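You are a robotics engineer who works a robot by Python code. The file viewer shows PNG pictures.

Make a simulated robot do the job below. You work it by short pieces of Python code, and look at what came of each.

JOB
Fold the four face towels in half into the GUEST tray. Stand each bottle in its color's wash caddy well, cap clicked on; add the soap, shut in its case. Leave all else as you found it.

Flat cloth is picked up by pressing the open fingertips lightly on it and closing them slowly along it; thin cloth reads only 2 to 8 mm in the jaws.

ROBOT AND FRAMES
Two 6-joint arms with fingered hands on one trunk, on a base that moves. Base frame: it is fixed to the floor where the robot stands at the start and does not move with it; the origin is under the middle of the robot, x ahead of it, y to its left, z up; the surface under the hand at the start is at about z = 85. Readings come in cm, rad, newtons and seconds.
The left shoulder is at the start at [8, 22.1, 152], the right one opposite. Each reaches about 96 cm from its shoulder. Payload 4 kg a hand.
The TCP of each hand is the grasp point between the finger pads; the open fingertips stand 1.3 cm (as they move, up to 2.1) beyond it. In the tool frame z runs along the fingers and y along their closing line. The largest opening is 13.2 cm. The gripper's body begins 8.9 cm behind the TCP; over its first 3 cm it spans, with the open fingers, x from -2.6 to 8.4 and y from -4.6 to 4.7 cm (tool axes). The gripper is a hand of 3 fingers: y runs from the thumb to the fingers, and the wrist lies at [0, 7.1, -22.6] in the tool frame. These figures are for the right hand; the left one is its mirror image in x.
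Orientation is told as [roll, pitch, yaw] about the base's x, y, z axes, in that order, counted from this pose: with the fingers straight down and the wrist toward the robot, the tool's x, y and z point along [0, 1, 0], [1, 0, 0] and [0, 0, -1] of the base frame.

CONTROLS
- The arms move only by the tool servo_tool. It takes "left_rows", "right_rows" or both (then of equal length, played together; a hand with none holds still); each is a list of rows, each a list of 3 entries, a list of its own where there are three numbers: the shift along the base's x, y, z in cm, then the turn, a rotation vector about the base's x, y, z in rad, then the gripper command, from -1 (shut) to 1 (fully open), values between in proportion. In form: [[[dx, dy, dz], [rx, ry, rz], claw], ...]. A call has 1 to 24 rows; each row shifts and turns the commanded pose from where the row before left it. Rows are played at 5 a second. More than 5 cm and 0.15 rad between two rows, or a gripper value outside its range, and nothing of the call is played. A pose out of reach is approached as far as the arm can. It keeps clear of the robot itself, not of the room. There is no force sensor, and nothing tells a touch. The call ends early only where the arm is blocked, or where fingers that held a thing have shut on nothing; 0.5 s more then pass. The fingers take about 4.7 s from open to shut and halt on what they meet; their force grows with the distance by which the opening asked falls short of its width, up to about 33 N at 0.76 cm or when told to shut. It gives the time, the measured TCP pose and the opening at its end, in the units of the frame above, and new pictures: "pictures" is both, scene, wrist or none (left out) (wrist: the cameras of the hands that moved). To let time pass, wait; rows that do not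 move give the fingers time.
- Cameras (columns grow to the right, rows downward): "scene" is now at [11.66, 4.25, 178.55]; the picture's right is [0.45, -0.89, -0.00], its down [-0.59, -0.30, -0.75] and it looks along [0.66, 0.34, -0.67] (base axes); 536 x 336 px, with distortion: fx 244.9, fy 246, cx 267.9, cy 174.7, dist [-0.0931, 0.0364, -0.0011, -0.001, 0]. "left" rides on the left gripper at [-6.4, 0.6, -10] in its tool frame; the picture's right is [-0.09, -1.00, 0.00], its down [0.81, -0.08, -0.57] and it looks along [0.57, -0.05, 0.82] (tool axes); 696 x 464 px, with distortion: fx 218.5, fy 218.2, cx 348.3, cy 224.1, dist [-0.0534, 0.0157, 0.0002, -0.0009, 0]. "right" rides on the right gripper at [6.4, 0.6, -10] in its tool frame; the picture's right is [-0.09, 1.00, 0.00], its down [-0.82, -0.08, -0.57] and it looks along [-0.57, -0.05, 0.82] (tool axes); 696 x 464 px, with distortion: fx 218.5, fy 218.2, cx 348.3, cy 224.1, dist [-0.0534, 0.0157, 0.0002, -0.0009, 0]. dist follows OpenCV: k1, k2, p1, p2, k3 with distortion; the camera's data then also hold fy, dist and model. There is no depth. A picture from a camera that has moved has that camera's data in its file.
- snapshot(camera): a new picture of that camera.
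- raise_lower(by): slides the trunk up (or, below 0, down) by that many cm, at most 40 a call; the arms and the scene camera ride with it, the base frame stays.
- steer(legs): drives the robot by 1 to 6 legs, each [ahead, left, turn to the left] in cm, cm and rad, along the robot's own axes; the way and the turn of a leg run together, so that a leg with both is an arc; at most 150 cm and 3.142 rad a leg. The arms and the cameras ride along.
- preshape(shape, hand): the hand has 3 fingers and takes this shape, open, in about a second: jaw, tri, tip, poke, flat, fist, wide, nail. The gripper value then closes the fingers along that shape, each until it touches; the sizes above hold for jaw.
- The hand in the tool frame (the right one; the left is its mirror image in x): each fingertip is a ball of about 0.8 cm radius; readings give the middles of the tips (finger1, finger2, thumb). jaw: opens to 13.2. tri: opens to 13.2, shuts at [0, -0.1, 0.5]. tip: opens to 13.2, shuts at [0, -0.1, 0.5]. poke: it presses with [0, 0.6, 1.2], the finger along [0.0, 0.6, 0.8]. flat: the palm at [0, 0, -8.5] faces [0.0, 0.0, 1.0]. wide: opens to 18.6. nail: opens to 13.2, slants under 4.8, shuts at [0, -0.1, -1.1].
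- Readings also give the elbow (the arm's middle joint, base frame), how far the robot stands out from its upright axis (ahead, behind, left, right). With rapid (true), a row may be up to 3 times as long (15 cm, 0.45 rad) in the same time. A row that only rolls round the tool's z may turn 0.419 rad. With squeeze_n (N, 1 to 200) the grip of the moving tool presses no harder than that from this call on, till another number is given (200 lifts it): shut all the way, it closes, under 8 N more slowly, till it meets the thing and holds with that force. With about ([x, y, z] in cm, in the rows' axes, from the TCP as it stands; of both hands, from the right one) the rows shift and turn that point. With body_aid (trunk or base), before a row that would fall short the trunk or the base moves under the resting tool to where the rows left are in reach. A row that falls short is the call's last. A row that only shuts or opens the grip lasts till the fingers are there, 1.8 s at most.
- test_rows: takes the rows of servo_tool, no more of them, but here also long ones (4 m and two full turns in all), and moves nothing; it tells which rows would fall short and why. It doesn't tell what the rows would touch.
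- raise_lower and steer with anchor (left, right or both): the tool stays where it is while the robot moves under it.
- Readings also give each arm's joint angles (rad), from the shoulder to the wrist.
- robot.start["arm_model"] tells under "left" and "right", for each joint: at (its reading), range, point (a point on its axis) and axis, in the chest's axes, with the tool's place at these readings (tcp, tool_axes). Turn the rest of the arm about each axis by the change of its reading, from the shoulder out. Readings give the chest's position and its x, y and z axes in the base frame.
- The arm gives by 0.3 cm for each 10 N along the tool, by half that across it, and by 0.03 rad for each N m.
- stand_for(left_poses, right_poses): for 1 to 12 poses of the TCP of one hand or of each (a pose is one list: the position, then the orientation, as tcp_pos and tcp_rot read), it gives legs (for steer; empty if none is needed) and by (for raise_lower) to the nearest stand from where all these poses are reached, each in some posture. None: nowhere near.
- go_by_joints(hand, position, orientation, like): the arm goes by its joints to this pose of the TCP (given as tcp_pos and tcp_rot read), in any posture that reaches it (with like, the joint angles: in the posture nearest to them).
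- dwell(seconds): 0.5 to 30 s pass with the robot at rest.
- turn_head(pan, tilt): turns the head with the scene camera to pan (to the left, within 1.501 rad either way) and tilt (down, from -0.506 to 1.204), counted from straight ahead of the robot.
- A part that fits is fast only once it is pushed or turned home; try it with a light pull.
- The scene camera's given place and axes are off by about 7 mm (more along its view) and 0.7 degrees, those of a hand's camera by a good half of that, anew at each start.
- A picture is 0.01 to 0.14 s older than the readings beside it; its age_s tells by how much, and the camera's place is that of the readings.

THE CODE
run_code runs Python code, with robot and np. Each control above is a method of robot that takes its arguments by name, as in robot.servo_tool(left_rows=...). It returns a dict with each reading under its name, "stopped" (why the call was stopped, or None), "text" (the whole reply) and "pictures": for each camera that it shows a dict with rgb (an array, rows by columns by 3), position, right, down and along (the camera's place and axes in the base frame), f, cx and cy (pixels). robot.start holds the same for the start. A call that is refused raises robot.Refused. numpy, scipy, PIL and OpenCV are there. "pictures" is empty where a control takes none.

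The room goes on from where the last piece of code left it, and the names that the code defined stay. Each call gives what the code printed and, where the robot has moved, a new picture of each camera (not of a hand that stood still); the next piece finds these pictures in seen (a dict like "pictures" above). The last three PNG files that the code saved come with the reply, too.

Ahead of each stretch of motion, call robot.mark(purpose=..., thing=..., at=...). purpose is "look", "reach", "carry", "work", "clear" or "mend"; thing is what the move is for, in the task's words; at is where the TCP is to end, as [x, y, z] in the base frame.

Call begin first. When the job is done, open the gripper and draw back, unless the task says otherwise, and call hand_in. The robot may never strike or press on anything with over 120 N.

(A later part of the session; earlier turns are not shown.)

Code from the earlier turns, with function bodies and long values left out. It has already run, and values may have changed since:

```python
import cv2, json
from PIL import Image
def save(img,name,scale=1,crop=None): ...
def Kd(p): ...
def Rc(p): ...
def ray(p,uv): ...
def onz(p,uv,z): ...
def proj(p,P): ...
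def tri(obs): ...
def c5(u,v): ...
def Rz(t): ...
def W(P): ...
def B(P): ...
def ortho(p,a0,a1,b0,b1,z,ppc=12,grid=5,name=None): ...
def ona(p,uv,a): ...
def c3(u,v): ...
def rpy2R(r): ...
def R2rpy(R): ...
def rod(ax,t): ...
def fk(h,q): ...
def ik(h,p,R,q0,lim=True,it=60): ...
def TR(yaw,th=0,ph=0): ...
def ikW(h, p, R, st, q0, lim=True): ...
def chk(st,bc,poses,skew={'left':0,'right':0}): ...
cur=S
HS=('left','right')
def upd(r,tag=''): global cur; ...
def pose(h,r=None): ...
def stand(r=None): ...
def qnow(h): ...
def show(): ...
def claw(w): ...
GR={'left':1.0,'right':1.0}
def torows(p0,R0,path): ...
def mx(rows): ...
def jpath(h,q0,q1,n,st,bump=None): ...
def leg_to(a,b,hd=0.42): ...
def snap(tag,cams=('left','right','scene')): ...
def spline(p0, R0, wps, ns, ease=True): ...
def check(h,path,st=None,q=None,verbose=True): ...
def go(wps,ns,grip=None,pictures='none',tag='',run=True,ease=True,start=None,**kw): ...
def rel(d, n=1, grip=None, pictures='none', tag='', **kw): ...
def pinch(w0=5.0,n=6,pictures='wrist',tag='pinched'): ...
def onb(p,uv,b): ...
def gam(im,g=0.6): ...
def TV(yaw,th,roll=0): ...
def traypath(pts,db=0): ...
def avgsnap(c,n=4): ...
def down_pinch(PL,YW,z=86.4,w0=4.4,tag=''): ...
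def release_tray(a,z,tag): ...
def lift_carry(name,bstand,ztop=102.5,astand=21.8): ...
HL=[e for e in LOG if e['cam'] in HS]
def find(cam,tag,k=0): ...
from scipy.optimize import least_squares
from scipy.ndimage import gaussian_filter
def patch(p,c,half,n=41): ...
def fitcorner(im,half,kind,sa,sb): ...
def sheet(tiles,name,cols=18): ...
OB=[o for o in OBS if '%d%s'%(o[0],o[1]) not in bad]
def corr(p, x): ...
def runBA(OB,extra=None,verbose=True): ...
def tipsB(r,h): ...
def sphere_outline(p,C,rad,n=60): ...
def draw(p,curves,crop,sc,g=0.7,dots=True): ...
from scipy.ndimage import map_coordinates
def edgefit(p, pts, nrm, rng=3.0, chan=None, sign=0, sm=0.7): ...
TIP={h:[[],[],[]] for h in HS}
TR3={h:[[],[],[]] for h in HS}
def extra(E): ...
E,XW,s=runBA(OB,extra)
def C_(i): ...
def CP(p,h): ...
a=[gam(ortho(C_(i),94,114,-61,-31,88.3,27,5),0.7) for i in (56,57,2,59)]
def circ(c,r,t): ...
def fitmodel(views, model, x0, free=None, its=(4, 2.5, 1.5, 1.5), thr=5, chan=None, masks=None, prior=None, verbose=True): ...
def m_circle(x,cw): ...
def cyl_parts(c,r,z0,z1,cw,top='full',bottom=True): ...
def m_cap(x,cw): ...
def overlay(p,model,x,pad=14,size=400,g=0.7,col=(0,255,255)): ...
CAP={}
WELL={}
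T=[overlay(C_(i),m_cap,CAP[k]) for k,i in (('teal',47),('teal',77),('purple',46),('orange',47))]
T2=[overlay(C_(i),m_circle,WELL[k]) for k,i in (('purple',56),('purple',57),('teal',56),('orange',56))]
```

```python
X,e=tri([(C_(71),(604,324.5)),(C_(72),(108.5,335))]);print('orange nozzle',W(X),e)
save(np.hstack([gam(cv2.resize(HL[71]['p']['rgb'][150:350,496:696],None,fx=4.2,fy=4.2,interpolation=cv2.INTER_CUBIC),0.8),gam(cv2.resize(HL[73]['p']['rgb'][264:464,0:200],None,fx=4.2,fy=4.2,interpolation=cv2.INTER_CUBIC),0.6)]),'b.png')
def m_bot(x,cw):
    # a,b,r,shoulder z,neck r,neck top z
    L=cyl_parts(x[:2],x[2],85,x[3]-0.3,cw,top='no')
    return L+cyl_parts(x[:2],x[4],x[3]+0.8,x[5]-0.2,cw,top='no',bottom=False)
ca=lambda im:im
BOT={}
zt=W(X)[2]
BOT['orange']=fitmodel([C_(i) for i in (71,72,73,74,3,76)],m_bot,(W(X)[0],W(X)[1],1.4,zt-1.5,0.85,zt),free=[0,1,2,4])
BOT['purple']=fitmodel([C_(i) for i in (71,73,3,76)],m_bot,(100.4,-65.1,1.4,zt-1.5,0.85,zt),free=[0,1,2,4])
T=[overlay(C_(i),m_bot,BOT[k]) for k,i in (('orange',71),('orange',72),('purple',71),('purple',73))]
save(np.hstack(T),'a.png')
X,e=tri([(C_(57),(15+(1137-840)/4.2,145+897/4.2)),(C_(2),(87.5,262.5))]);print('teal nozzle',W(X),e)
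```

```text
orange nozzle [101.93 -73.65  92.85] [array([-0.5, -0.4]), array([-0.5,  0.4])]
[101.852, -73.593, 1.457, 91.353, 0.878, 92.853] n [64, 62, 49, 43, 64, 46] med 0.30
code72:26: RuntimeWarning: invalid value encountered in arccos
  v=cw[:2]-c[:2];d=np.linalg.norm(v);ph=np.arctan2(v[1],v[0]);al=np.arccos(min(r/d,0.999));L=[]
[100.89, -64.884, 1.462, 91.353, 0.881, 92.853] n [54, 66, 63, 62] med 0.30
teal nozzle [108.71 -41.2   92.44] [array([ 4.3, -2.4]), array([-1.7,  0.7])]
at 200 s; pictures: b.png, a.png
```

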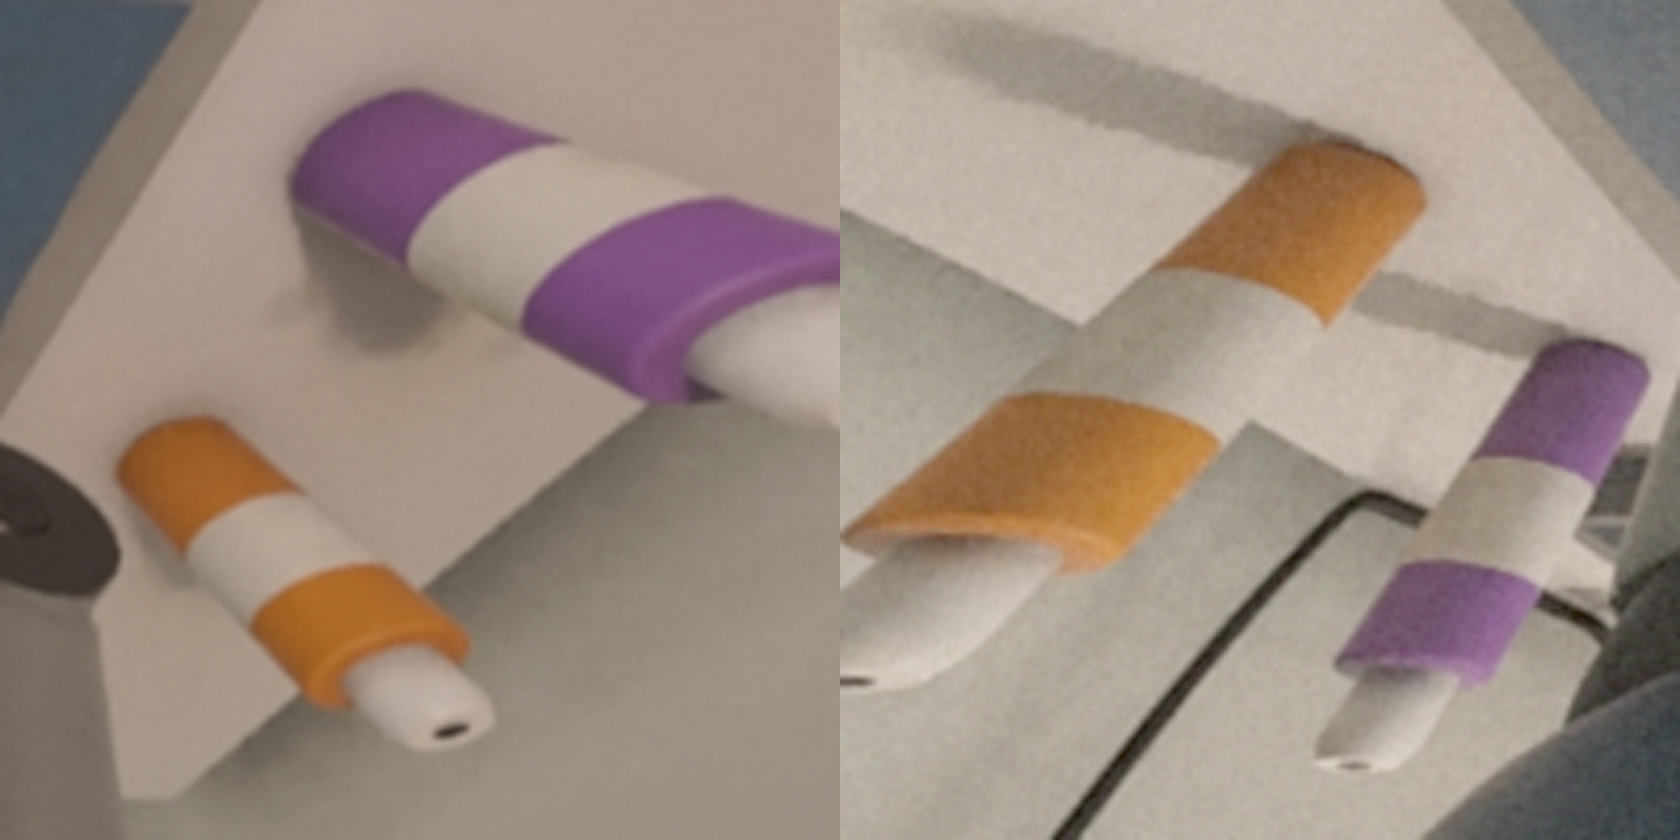

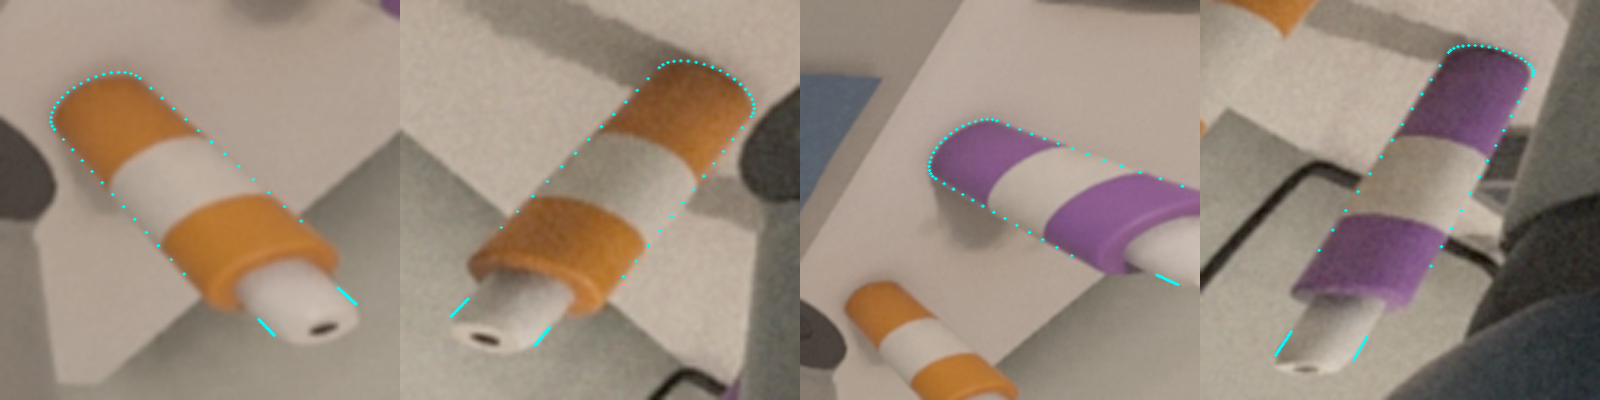

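```python
def m_bot2(x,cw): return cyl_parts(x[:2],x[2],87.9,91.3,cw,top='no',bottom=False)+cyl_parts(x[:2],x[4],92.0,92.6,cw,top='no',bottom=False)
t0=W(onz(C_(57),[(15+(1137-840)/4.2,145+897/4.2)],92.85))[0];print(t0)
BOT['teal']=fitmodel([C_(i) for i in (56,57,2,58,63)],m_bot2,(t0[0],t0[1],1.46,91.6,0.86,92.85),free=[0,1])
def rrect(c,la,lb,rc,yaw,z,n=10):
    # rounded rectangle; la along a, lb along b before the turn
    P=[]
    for k,(sa,sb) in enumerate(((1,1),(-1,1),(-1,-1),(1,-1))):
        t=np.linspace(k*np.pi/2,(k+1)*np.pi/2,5);cc=np.array([sa*(la/2-rc),sb*(lb/2-rc)])
        arc=cc+rc*np.c_[np.cos(t),np.sin(t)];P.append(arc)
        sa2,sb2=((1,1),(-1,1),(-1,-1),(1,-1))[(k+1)%4];nx=np.array([sa2*(la/2-rc),sb2*(lb/2-rc)])+rc*np.array([np.cos(t[-1]),np.sin(t[-1])])
        P.append(arc[-1]+np.outer(np.linspace(0,1,n+2)[1:-1],nx-arc[-1]))
    P=np.vstack(P)@Rz(np.radians(yaw))[:2,:2].T+c[:2];return np.c_[P,np.full(len(P),z)]
ims=[]
for z in (86.2,86.8,87.5):
    ims.append(np.hstack([gam(ortho(C_(i),95,113,3,31,z,20,5),0.9) for i in (46,47,1)]))
save(np.vstack(ims),'a.png')
ims=[]
for z in (86.4,86.8):
    ims.append(np.hstack([gam(ortho(C_(i),95,108,-61,-46,z,36,5),0.6) for i in (57,3,58)]))
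save(np.vstack(ims),'b.png')
```

```text
[108.32 -41.66  92.85]
[108.456, -41.494, 1.46, 91.6, 0.86, 92.85] n [18, 43, 44, 36, 44] med 0.36
at 200 s; pictures: a.png, b.png
```

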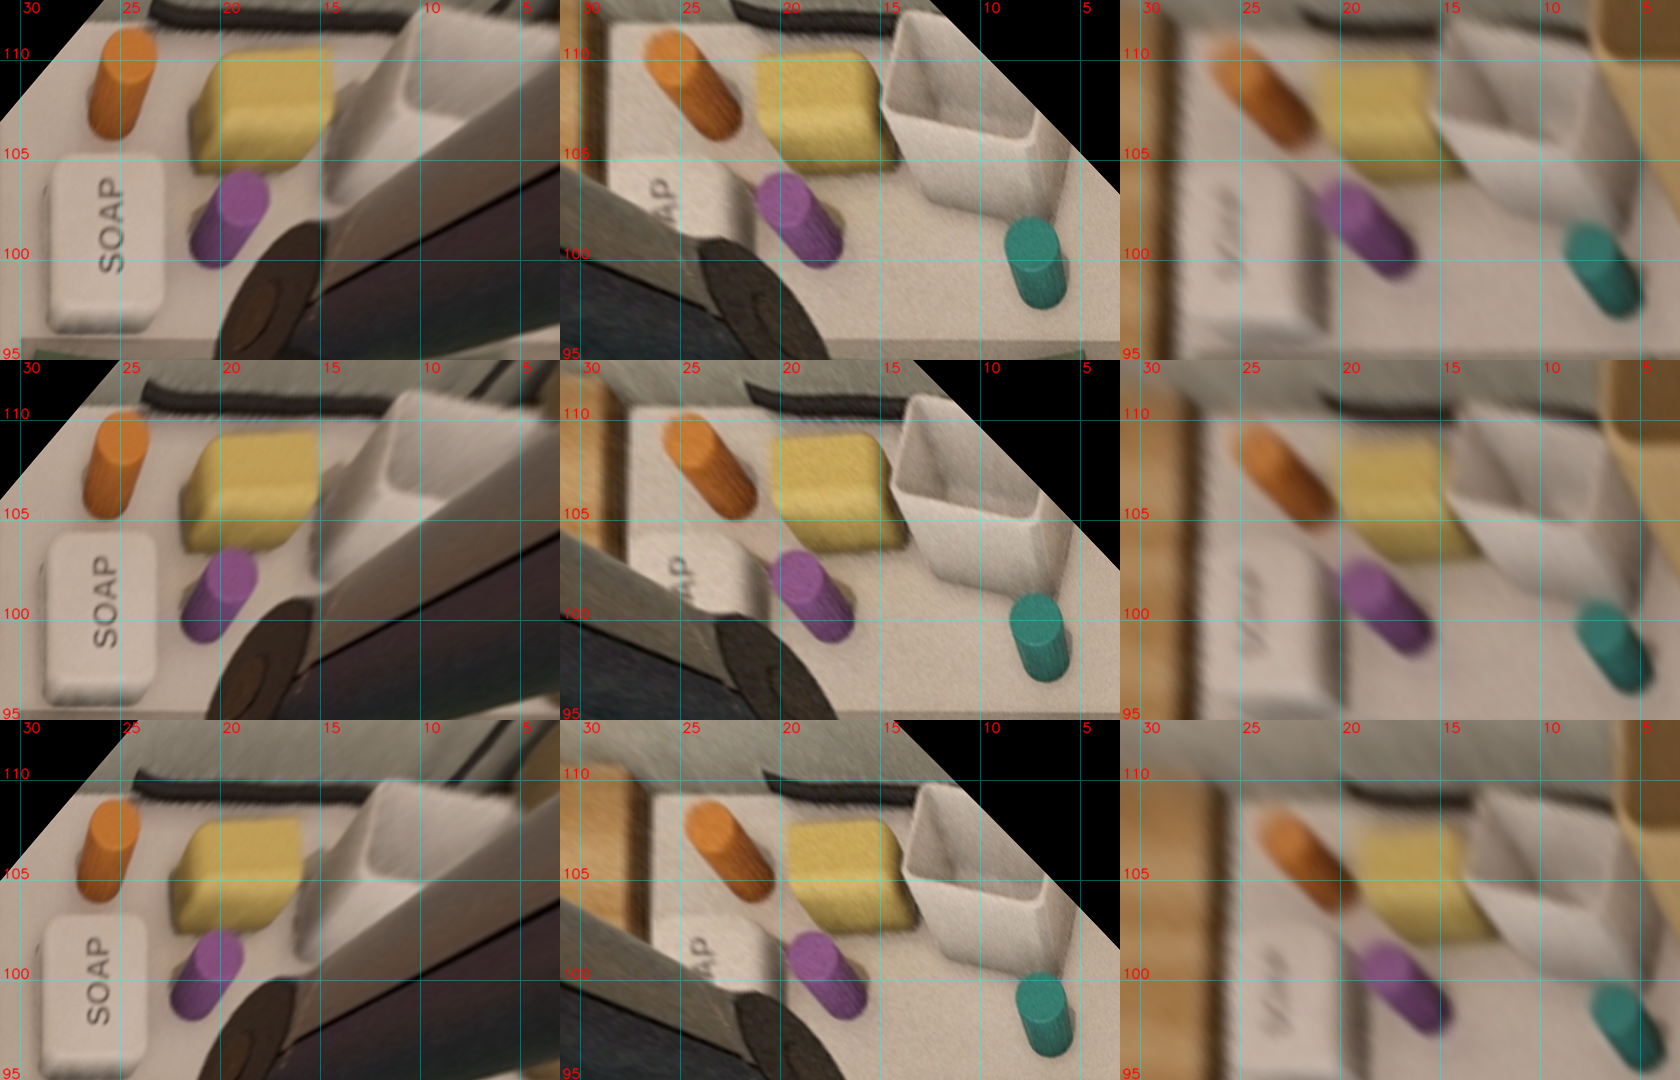

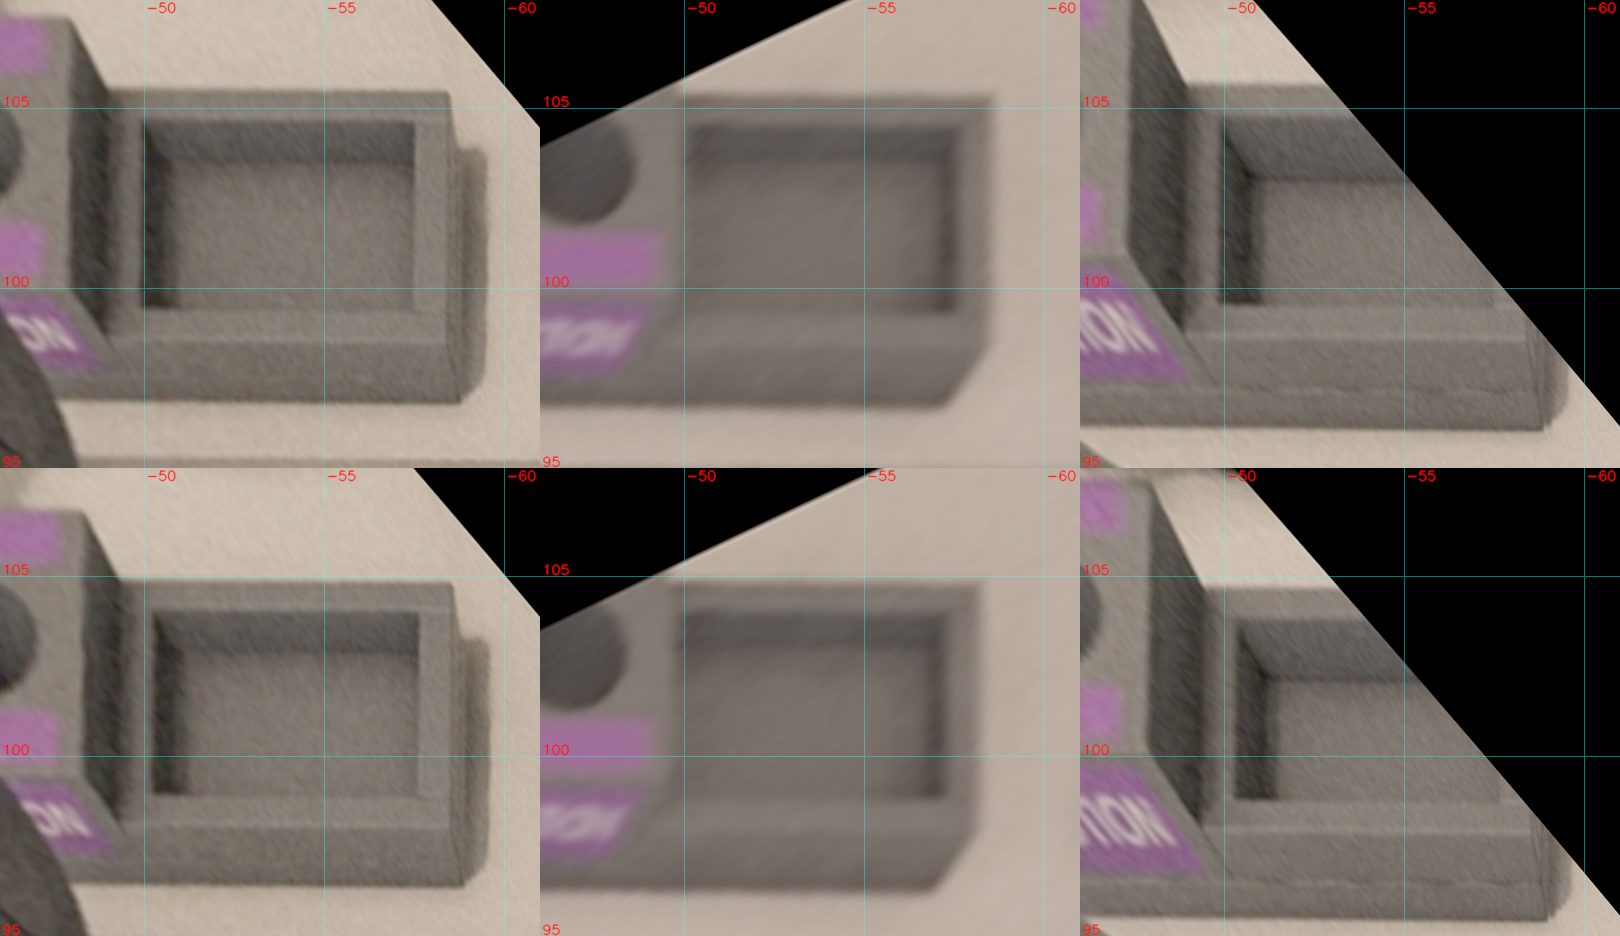

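```python
print('wall plate',W(tri([(C_(4),(420+645/3,305/3)),(C_(5),(30+(1200-828)/3,30+677/3))])[0]))
def tryp(h,p,R,st,q0=None):
    q0=qnow(h) if q0 is None else q0
    q,e,pts=ikW(h,np.array(p)+[0,0,0.55],R,st,q0);print(h,p,q,round(e,2),'elb',pts[2].round(0),'wr',pts[4].round(0))
st=stand();sA=(st[0],st[1],st[2],118)
for th in (3,4,5): tryp('left',(109.4,24.8,86.55),TV(10,th),sA)
sB=(23.3,-35,-0.03,118)
tryp('right',(100.9,-64.9,90.8),TV(0,0),sB);tryp('right',(101.9,-73.6,90.8),TV(0,0),sB)
tryp('right',(101.9,-46.3,91.3),TV(20,0),sB);tryp('right',(101.9,-36.3,91.3),TV(28,0),sB);tryp('right',(108.5,-41.5,90.8),TV(22,0),sB);tryp('right',(108.5,-41.5,90.8),TV(22,3),sB)
tryp('left',(101.9,-36.3,94),TV(-3,0),sB);tryp('left',(101.9,-46.3,94),TV(-10,0),sB)
tryp('left',(100.1,7.2,86.5),TV(28,0),sB);tryp('left',(102.4,19.3,86.5),TV(35,0),sB);tryp('left',(102.4,19.3,86.5),TV(35,2),sB)
```

```text
wall plate [115.66   1.93  96.25]
left (109.4, 24.8, 86.55) [-0.02  1.26  0.39 -0.19 -0.92 -2.86] 0.0 elb [ 67.  25. 110.] wr [101.  23. 109.]
left (109.4, 24.8, 86.55) [-0.03  1.21  0.48 -0.19 -0.95 -2.87] 0.0 elb [ 67.  25. 109.] wr [101.  23. 109.]
left (109.4, 24.8, 86.55) [-0.03  1.18  0.54 -0.19 -0.96 -2.87] 0.0 elb [ 66.  25. 107.] wr [101.  23. 109.]
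right (100.9, -64.9, 90.8) [ 0.09  0.93  1.2   0.08 -1.44  3.  ] 0.76 elb [ 63. -61.  99.] wr [ 94. -65. 114.]
right (101.9, -73.6, 90.8) [ 0.22  1.01  1.03  0.16 -1.37  2.91] 0.0 elb [ 64. -66. 102.] wr [ 95. -74. 114.]
right (101.9, -46.3, 91.3) [-0.16  0.98  1.11  0.14 -1.41  2.95] 0.0 elb [ 64. -53. 101.] wr [ 95. -49. 114.]
right (101.9, -36.3, 91.3) [-0.29  1.06  0.96  0.15 -1.34  2.93] 0.0 elb [ 64. -48. 103.] wr [ 96. -40. 114.]
right (108.5, -41.5, 90.8) [-0.21  1.42  0.18  0.16 -0.92  2.89] 0.15 elb [ 68. -50. 116.] wr [102. -44. 114.]
right (108.5, -41.5, 90.8) [-0.21  1.25  0.53  0.16 -1.05  2.91] 0.0 elb [ 67. -51. 110.] wr [101. -45. 114.]
left (101.9, -36.3, 94) [-0.32  1.08  1.   -0.19 -1.41 -2.88] 0.0 elb [ 65. -25. 104.] wr [ 95. -36. 117.]
left (101.9, -46.3, 94) [-0.44  1.25  0.65 -0.2  -1.23 -2.84] 0.0 elb [ 65. -30. 110.] wr [ 95. -45. 117.]
left (100.1, 7.2, 86.5) [ 0.3   0.89  1.14 -0.14 -1.35 -2.94] 0.0 elb [63. -5. 98.] wr [ 94.   4. 110.]
left (102.4, 19.3, 86.5) [ 0.44  1.16  0.6  -0.14 -1.08 -2.92] 0.0 elb [ 65.   1. 107.] wr [ 97.  15. 110.]
left (102.4, 19.3, 86.5) [ 0.44  1.11  0.69 -0.15 -1.09 -2.92] 0.0 elb [ 65.   1. 105.] wr [ 96.  15. 109.]
at 200 s; pictures: none, as the robot has not moved
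```

```python
import inspect
show()
```

```text
t 200.2 stand [ 21.23   4.88  -0.03 124.13]
left [ 96.81  -4.38 101.09] z [ 0.31 -0.04 -0.95] y [-0.95  0.09 -0.31] w 4.18 q [-0.47  0.87  1.36 -0.35 -1.26 -2.81] tips [[-1.11, 3.06, 0.63], [1.19, 2.98, 0.57], [-0.01, -3.16, 0.5]]
right [ 97.01 -22.22 100.99] z [ 0.31  0.01 -0.95] y [-0.93 -0.18 -0.31] w 4.24 q [ 0.08  0.73  1.63  0.23 -1.36  2.9 ] tips [[1.24, 3.03, 0.47], [-1.21, 3.06, 0.51], [-0.06, -3.1, 0.5]]
at 200 s; pictures: none, as the robot has not moved
```

```python
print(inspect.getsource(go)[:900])
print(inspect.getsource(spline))
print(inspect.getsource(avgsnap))
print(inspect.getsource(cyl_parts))
S=snap('resume')
save(S['scene']['rgb'],'s.png',2)
save(S['left']['rgb'],'l.png',1.5)
save(S['right']['rgb'],'r.png',1.5)
print(CAP,BOT,WELL)
print([k for k in cur.keys()])
```

```text
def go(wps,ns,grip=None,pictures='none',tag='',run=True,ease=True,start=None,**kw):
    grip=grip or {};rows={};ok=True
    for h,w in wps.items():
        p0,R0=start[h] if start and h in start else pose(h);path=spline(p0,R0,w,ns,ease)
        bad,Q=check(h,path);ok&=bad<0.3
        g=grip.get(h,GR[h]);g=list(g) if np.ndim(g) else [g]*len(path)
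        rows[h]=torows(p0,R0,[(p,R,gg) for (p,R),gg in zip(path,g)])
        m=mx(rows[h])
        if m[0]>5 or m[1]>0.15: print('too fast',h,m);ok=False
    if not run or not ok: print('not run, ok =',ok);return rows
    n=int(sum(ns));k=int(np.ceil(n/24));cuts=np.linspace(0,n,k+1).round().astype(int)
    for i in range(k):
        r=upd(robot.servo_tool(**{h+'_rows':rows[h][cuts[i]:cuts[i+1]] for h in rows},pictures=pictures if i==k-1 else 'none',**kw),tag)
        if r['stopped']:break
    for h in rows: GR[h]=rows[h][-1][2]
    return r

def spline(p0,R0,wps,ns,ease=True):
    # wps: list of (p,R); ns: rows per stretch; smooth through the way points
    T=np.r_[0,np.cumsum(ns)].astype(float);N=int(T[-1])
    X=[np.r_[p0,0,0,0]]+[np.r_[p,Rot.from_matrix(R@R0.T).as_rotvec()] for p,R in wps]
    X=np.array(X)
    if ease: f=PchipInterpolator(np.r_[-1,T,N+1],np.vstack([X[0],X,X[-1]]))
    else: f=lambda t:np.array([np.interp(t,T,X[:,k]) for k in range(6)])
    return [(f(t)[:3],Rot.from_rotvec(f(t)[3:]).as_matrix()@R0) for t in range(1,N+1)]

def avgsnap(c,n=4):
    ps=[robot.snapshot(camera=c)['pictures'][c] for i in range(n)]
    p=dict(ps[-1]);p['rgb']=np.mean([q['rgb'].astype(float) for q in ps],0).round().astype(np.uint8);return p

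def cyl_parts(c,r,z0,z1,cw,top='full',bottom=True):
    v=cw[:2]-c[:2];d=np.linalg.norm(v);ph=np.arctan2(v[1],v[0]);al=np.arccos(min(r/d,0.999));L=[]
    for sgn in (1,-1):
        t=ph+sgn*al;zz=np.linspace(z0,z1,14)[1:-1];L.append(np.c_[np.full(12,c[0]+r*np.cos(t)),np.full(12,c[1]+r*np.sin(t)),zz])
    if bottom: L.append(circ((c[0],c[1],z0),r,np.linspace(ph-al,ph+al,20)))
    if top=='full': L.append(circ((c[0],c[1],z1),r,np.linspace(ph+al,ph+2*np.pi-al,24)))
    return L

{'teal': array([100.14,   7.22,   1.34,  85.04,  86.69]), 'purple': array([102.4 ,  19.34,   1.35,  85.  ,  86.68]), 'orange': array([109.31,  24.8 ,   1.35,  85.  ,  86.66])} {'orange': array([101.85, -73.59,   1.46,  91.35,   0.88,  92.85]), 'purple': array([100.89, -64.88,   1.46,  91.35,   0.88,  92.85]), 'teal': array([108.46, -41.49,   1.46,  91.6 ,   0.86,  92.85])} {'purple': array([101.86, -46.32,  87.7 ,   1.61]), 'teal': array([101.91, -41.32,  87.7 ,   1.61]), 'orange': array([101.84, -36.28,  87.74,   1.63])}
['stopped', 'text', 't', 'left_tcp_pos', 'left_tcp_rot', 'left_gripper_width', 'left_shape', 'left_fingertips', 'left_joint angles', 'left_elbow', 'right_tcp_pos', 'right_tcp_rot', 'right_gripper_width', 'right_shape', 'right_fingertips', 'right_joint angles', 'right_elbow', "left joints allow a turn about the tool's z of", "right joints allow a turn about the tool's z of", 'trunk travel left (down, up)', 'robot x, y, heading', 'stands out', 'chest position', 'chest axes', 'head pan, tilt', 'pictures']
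at 200 s; pictures: s.png, l.png, r.png
```

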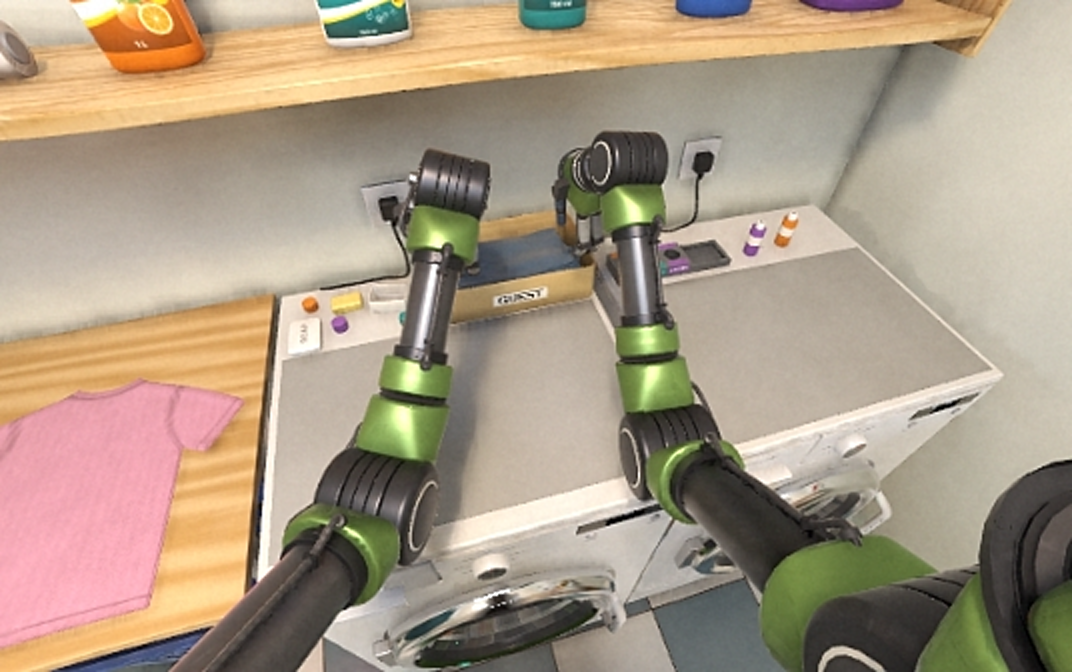

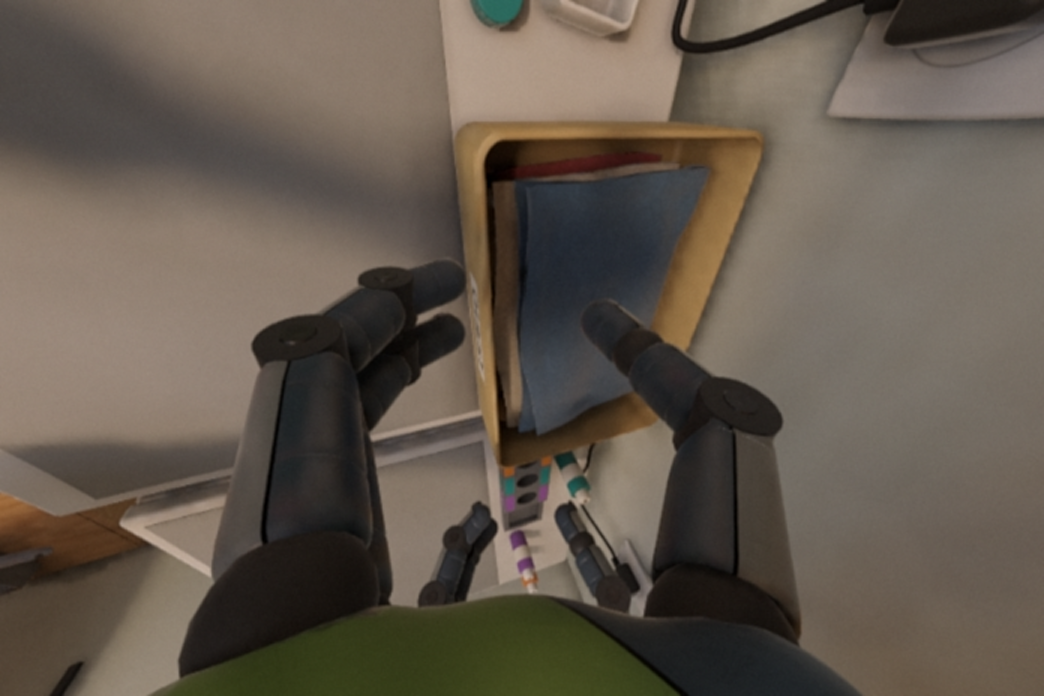

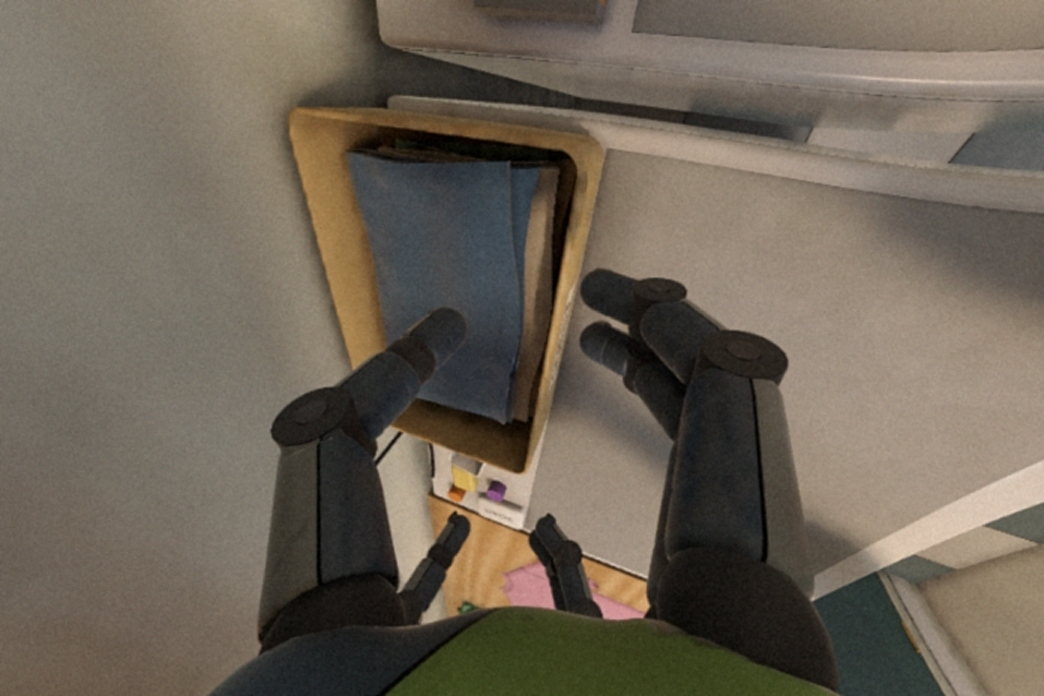

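```python
st=list(stand()); print(st, cur['trunk travel left (down, up)'])
for cz in (124.1,121,118):
    s2=(st[0],st[1],st[2],cz)
    print('chest',cz)
    p0,R0=pose('left')
    path=spline(p0,R0,[((102.5,12,97),TV(2,12)),((108.6,24.6,91),TV(10,4)),((109.4,24.8,86.55),TV(10,4))],[6,6,4])
    check('left',path,st=s2)
    check('right',[pose('right')],st=s2)
```

```text
[np.float64(21.226931069567136), np.float64(4.879077511973477), -0.024999999999999967, 124.13] [-49.4, 34.6]
chest 124.1
left ik err 0.38 margins [1.4  0.86 0.08 2.52 0.73 0.11] shelf-wrist 9.1 forearm-counter 17.8 max dq 0.19
right ik err 0.01 margins [1.77 1.43 0.94 2.63 0.63 0.11] shelf-wrist 11.0 forearm-counter 14.0 max dq 0.00
chest 121
left ik err 0.01 margins [1.4  0.94 0.32 2.52 0.68 0.09] shelf-wrist 9.1 forearm-counter 16.2 max dq 0.13
right ik err 0.00 margins [1.77 1.37 0.94 2.63 0.58 0.09] shelf-wrist 11.0 forearm-counter 12.5 max dq 0.00
chest 118
left ik err 0.00 margins [1.4  0.95 0.44 2.53 0.64 0.08] shelf-wrist 9.1 forearm-counter 14.8 max dq 0.12
right ik err 0.00 margins [1.77 1.32 0.94 2.63 0.52 0.08] shelf-wrist 11.0 forearm-counter 11.2 max dq 0.00
at 200 s; pictures: none, as the robot has not moved
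```

```python
robot.mark(purpose='reach',thing='orange cap',at=B([109.4,24.8,86.55]).tolist())
r=upd(robot.raise_lower(by=-6,anchor='both')); show()
r=go({'left':[((102.5,12,97),TV(2,12)),((108.6,24.6,91),TV(10,4))]},[6,6],grip={'left':claw(3.9)},pictures='both',tag='over orange cap')
show()
pl1=avgsnap('left',4)
save(gam(pl1['rgb'],0.8),'l.png',1.5)
```

```text
t 201.7 stand [ 21.23   4.88  -0.03 118.28]
left [ 96.82  -4.3  101.12] z [ 0.31 -0.04 -0.95] y [-0.95  0.09 -0.31] w 4.18 q [-0.47  0.96  1.37 -0.34 -1.36 -2.84] tips [[-1.11, 3.06, 0.63], [1.19, 2.98, 0.57], [-0.01, -3.16, 0.5]]
right [ 97.02 -22.2  101.13] z [ 0.31  0.01 -0.95] y [-0.93 -0.18 -0.31] w 4.24 q [ 0.08  0.84  1.63  0.22 -1.47  2.92] tips [[1.24, 3.03, 0.47], [-1.21, 3.06, 0.51], [-0.06, -3.1, 0.5]]
left ik err 0.01 margins [1.4  0.98 0.63 2.53 0.64 0.09] shelf-wrist 9.1 forearm-counter 14.9 max dq 0.13
t 205.2 stand [ 21.23   4.88  -0.03 118.29]
left [108.61  24.55  91.02] z [ 0.07  0.02 -1.  ] y [-0.98 -0.17 -0.07] w 3.99 q [-0.02  1.18  0.68 -0.18 -1.11 -2.9 ] tips [[-1.23, 2.7, 0.56], [1.22, 2.81, 0.53], [0.07, -2.8, 0.4]]
right [ 97.   -22.12 101.09] z [ 0.31  0.01 -0.95] y [-0.93 -0.18 -0.31] w 4.24 q [ 0.08  0.84  1.63  0.22 -1.47  2.92] tips [[1.24, 3.03, 0.47], [-1.21, 3.06, 0.51], [-0.06, -3.1, 0.5]]
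at 205 s; pictures: scene, left, l.png
```

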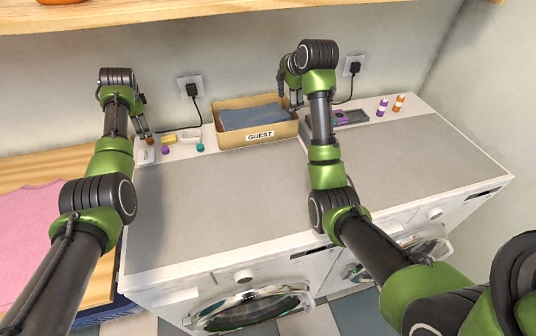

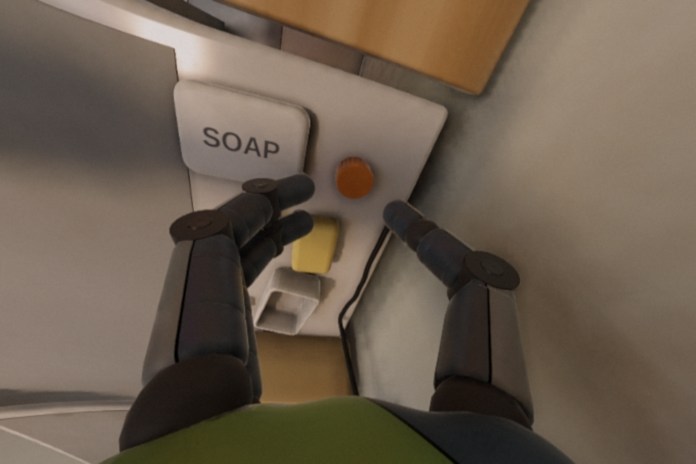

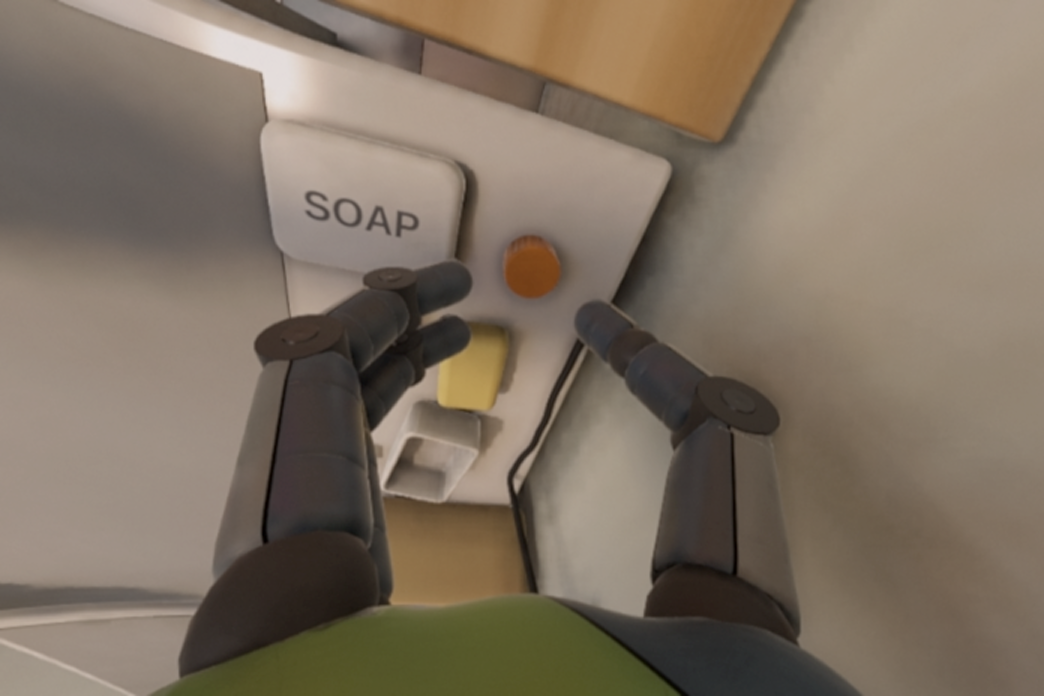

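```python
P1=CP(pl1,'left')
x=fitmodel([P1],m_cap,CAP['orange'],free=[0,1])
x2=fitmodel([P1],m_cap,CAP['orange'],free=[0,1,2,4])
ims=[overlay(P1,m_cap,x),overlay(P1,m_cap,x2)]
Image.fromarray(np.hstack(ims)).save('o.png')
ortho(P1,95,117,5,33,86.2,ppc=36,grid=2,name='or.png')
```

```text
[109.362, 24.768, 1.348, 85.0, 86.661] n [66] med 0.22
[109.357, 24.788, 1.326, 85.0, 86.726] n [67] med 0.29
at 205 s; pictures: o.png, or.png
```

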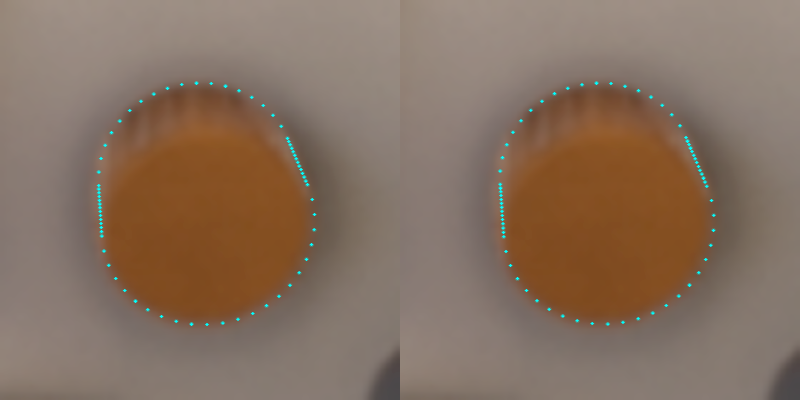

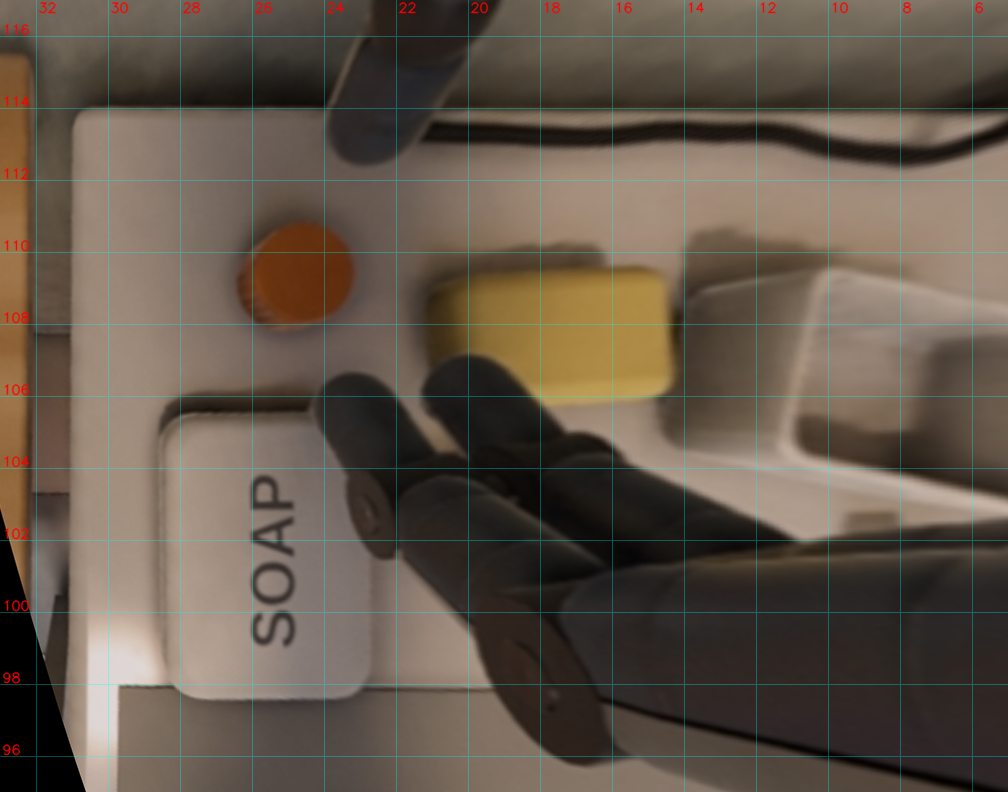

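```python
CAP['orange'][:2]=[109.36,24.77]
def tcp_for(c,R,off):  # TCP so that tool point off lies at c
    return np.array(c,float)-R@np.array(off,float)
for th in (0,1,2,4):
    R=TV(10,th); p=tcp_for([109.36,24.77,86.02],R,[0,0.18,0.5]); tryp('left',p.round(2),R,stand())
```

```text
left [109.54  24.8   86.52] [-0.02  1.44  0.03 -0.19 -0.78 -2.84] 1.15 elb [ 68.  25. 117.] wr [101.  24. 110.]
left [109.53  24.8   86.52] [-0.02  1.37  0.16 -0.19 -0.83 -2.84] 0.75 elb [ 68.  25. 115.] wr [102.  24. 110.]
left [109.52  24.8   86.53] [-0.02  1.32  0.26 -0.19 -0.87 -2.85] 0.19 elb [ 67.  25. 113.] wr [102.  23. 109.]
left [109.5   24.8   86.53] [-0.03  1.22  0.45 -0.19 -0.93 -2.86] 0.0 elb [ 67.  25. 109.] wr [101.  23. 109.]
at 205 s; pictures: none, as the robot has not moved
```

```python
R=TV(10,3.2); p=tcp_for([109.36,24.77,86.03],R,[0,0.18,0.5]); print(p)
r=go({'left':[(p+[-0.05,0,1.9],R),(p,R)]},[3,3],grip={'left':claw(3.5)},tag='at orange cap')
show()
pl2=avgsnap('left',3)
P2=CP(pl2,'left')
x=fitmodel([P2],m_cap,CAP['orange'],free=[0,1])
p_,R_=pose('left'); print('cap in tool',R_.T@(np.r_[x[:2],86.03]-p_))
save(gam(pl2['rgb'],0.7),'l.png',3,(230,130,470,330))
```

```text
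[109.51  24.8   86.54]
left ik err 0.01 margins [1.84 0.9  0.33 2.67 0.93 0.11] shelf-wrist 14.4 forearm-counter 23.4 max dq 0.10
t 207.0 stand [ 21.23   4.88  -0.03 118.29]
left [109.71  24.73  86.54] z [ 0.06  0.01 -1.  ] y [-0.98 -0.17 -0.06] w 3.44 q [-0.01  1.25  0.39 -0.19 -0.9  -2.86] tips [[-1.2, 2.47, 0.48], [1.15, 2.55, 0.56], [0.0, -2.67, 0.39]]
right [ 97.   -22.12 101.09] z [ 0.31  0.01 -0.95] y [-0.93 -0.18 -0.31] w 4.24 q [ 0.08  0.84  1.63  0.22 -1.47  2.92] tips [[1.24, 3.03, 0.47], [-1.21, 3.06, 0.51], [-0.06, -3.1, 0.5]]
[109.301, 24.793, 1.348, 85.0, 86.661] n [67] med 0.20
cap in tool [-0.13  0.42  0.49]
at 207 s; pictures: scene, left, l.png
```

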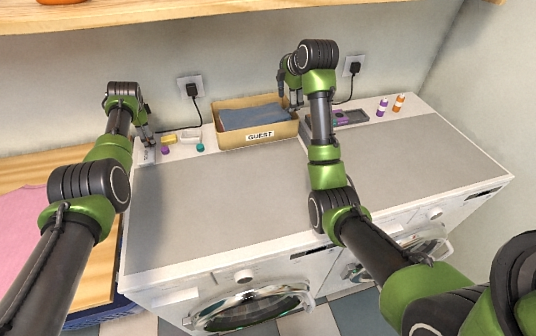

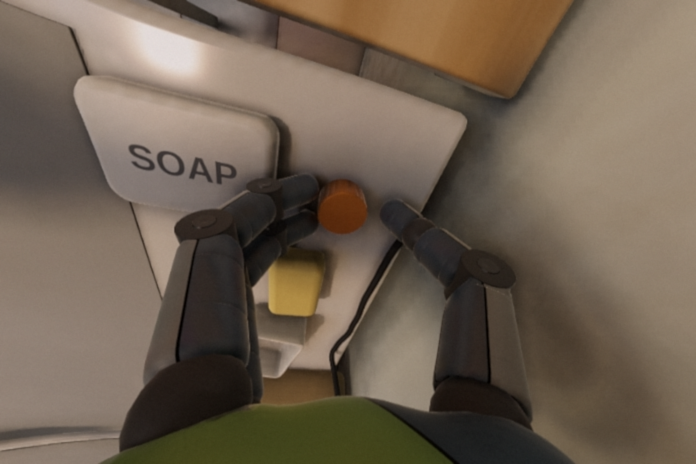

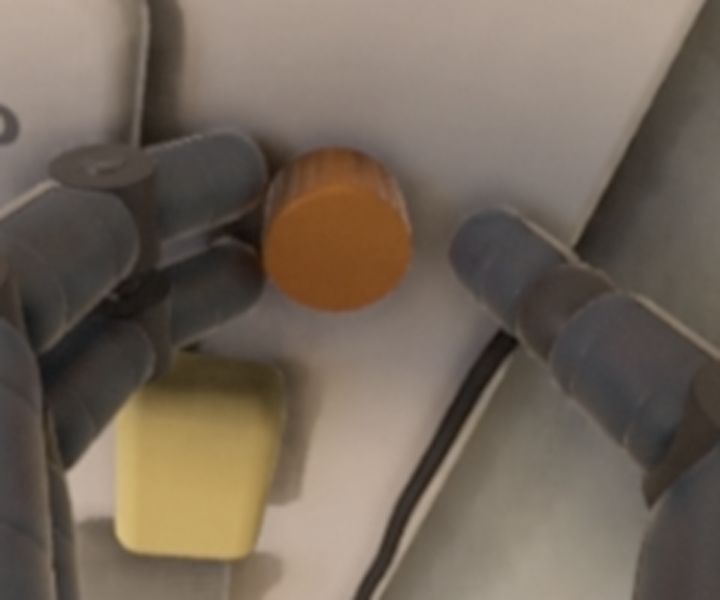

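```python
rows=[[B([-0.22,0.08,0]).tolist(),[0,0,0],-1],[[0,0,0],[0,0,0],-1]]
r=upd(robot.servo_tool(left_rows=rows,squeeze_n=18,pictures='none'),'grip orange cap');GR['left']=-1
print(r['text'][:600]);show()
pl3=avgsnap('left',3)
save(gam(pl3['rgb'],0.7),'l.png',3,(230,130,470,330))
```

```text
t: 208.9
left_tcp_pos: [89.32, 67.63, 86.53]
left_tcp_rot: [0.002, 0.061, -2.545]
left_gripper_width: 1.99
left_shape: jaw
left_fingertips: [[-1.1, 1.68, 0.53], [1.2, 1.82, 0.44], [0.06, -1.55, 0.26]]
left_joint angles: [-0.012, 1.197, 0.0, 0.508, -0.18, -0.962, -2.878]
left_elbow: [50.0, 50.0, 108.1]
right_tcp_pos: [97.5, 19.75, 101.09]
right_tcp_rot: [0.051, 0.314, -2.522]
right_gripper_width: 4.24
right_shape: jaw
right_fingertips: [[1.24, 3.03, 0.47], [-1.21, 3.06, 0.51], [-0.06, -3.1, 0.5]]
right_joint angles: [0.08, 0.841, 0.0, 1.632, 0.222, -1.473, 2.923]
right_elbow: [62.2, 5.1, 96.1]

t 208.9 stand [ 21.23   4.88  -0.03 118.29]
left [109.23  24.89  86.53] z [ 0.06  0.01 -1.  ] y [-0.98 -0.17 -0.06] w 1.99 q [-0.01  1.2   0.51 -0.18 -0.96 -2.88] tips [[-1.1, 1.68, 0.53], [1.2, 1.82, 0.44], [0.06, -1.55, 0.26]]
right [ 96.99 -22.11 101.09] z [ 0.31  0.01 -0.95] y [-0.93 -0.18 -0.31] w 4.24 q [ 0.08  0.84  1.63  0.22 -1.47  2.92] tips [[1.24, 3.03, 0.47], [-1.21, 3.06, 0.51], [-0.06, -3.1, 0.5]]
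at 209 s; pictures: scene, left, l.png
```

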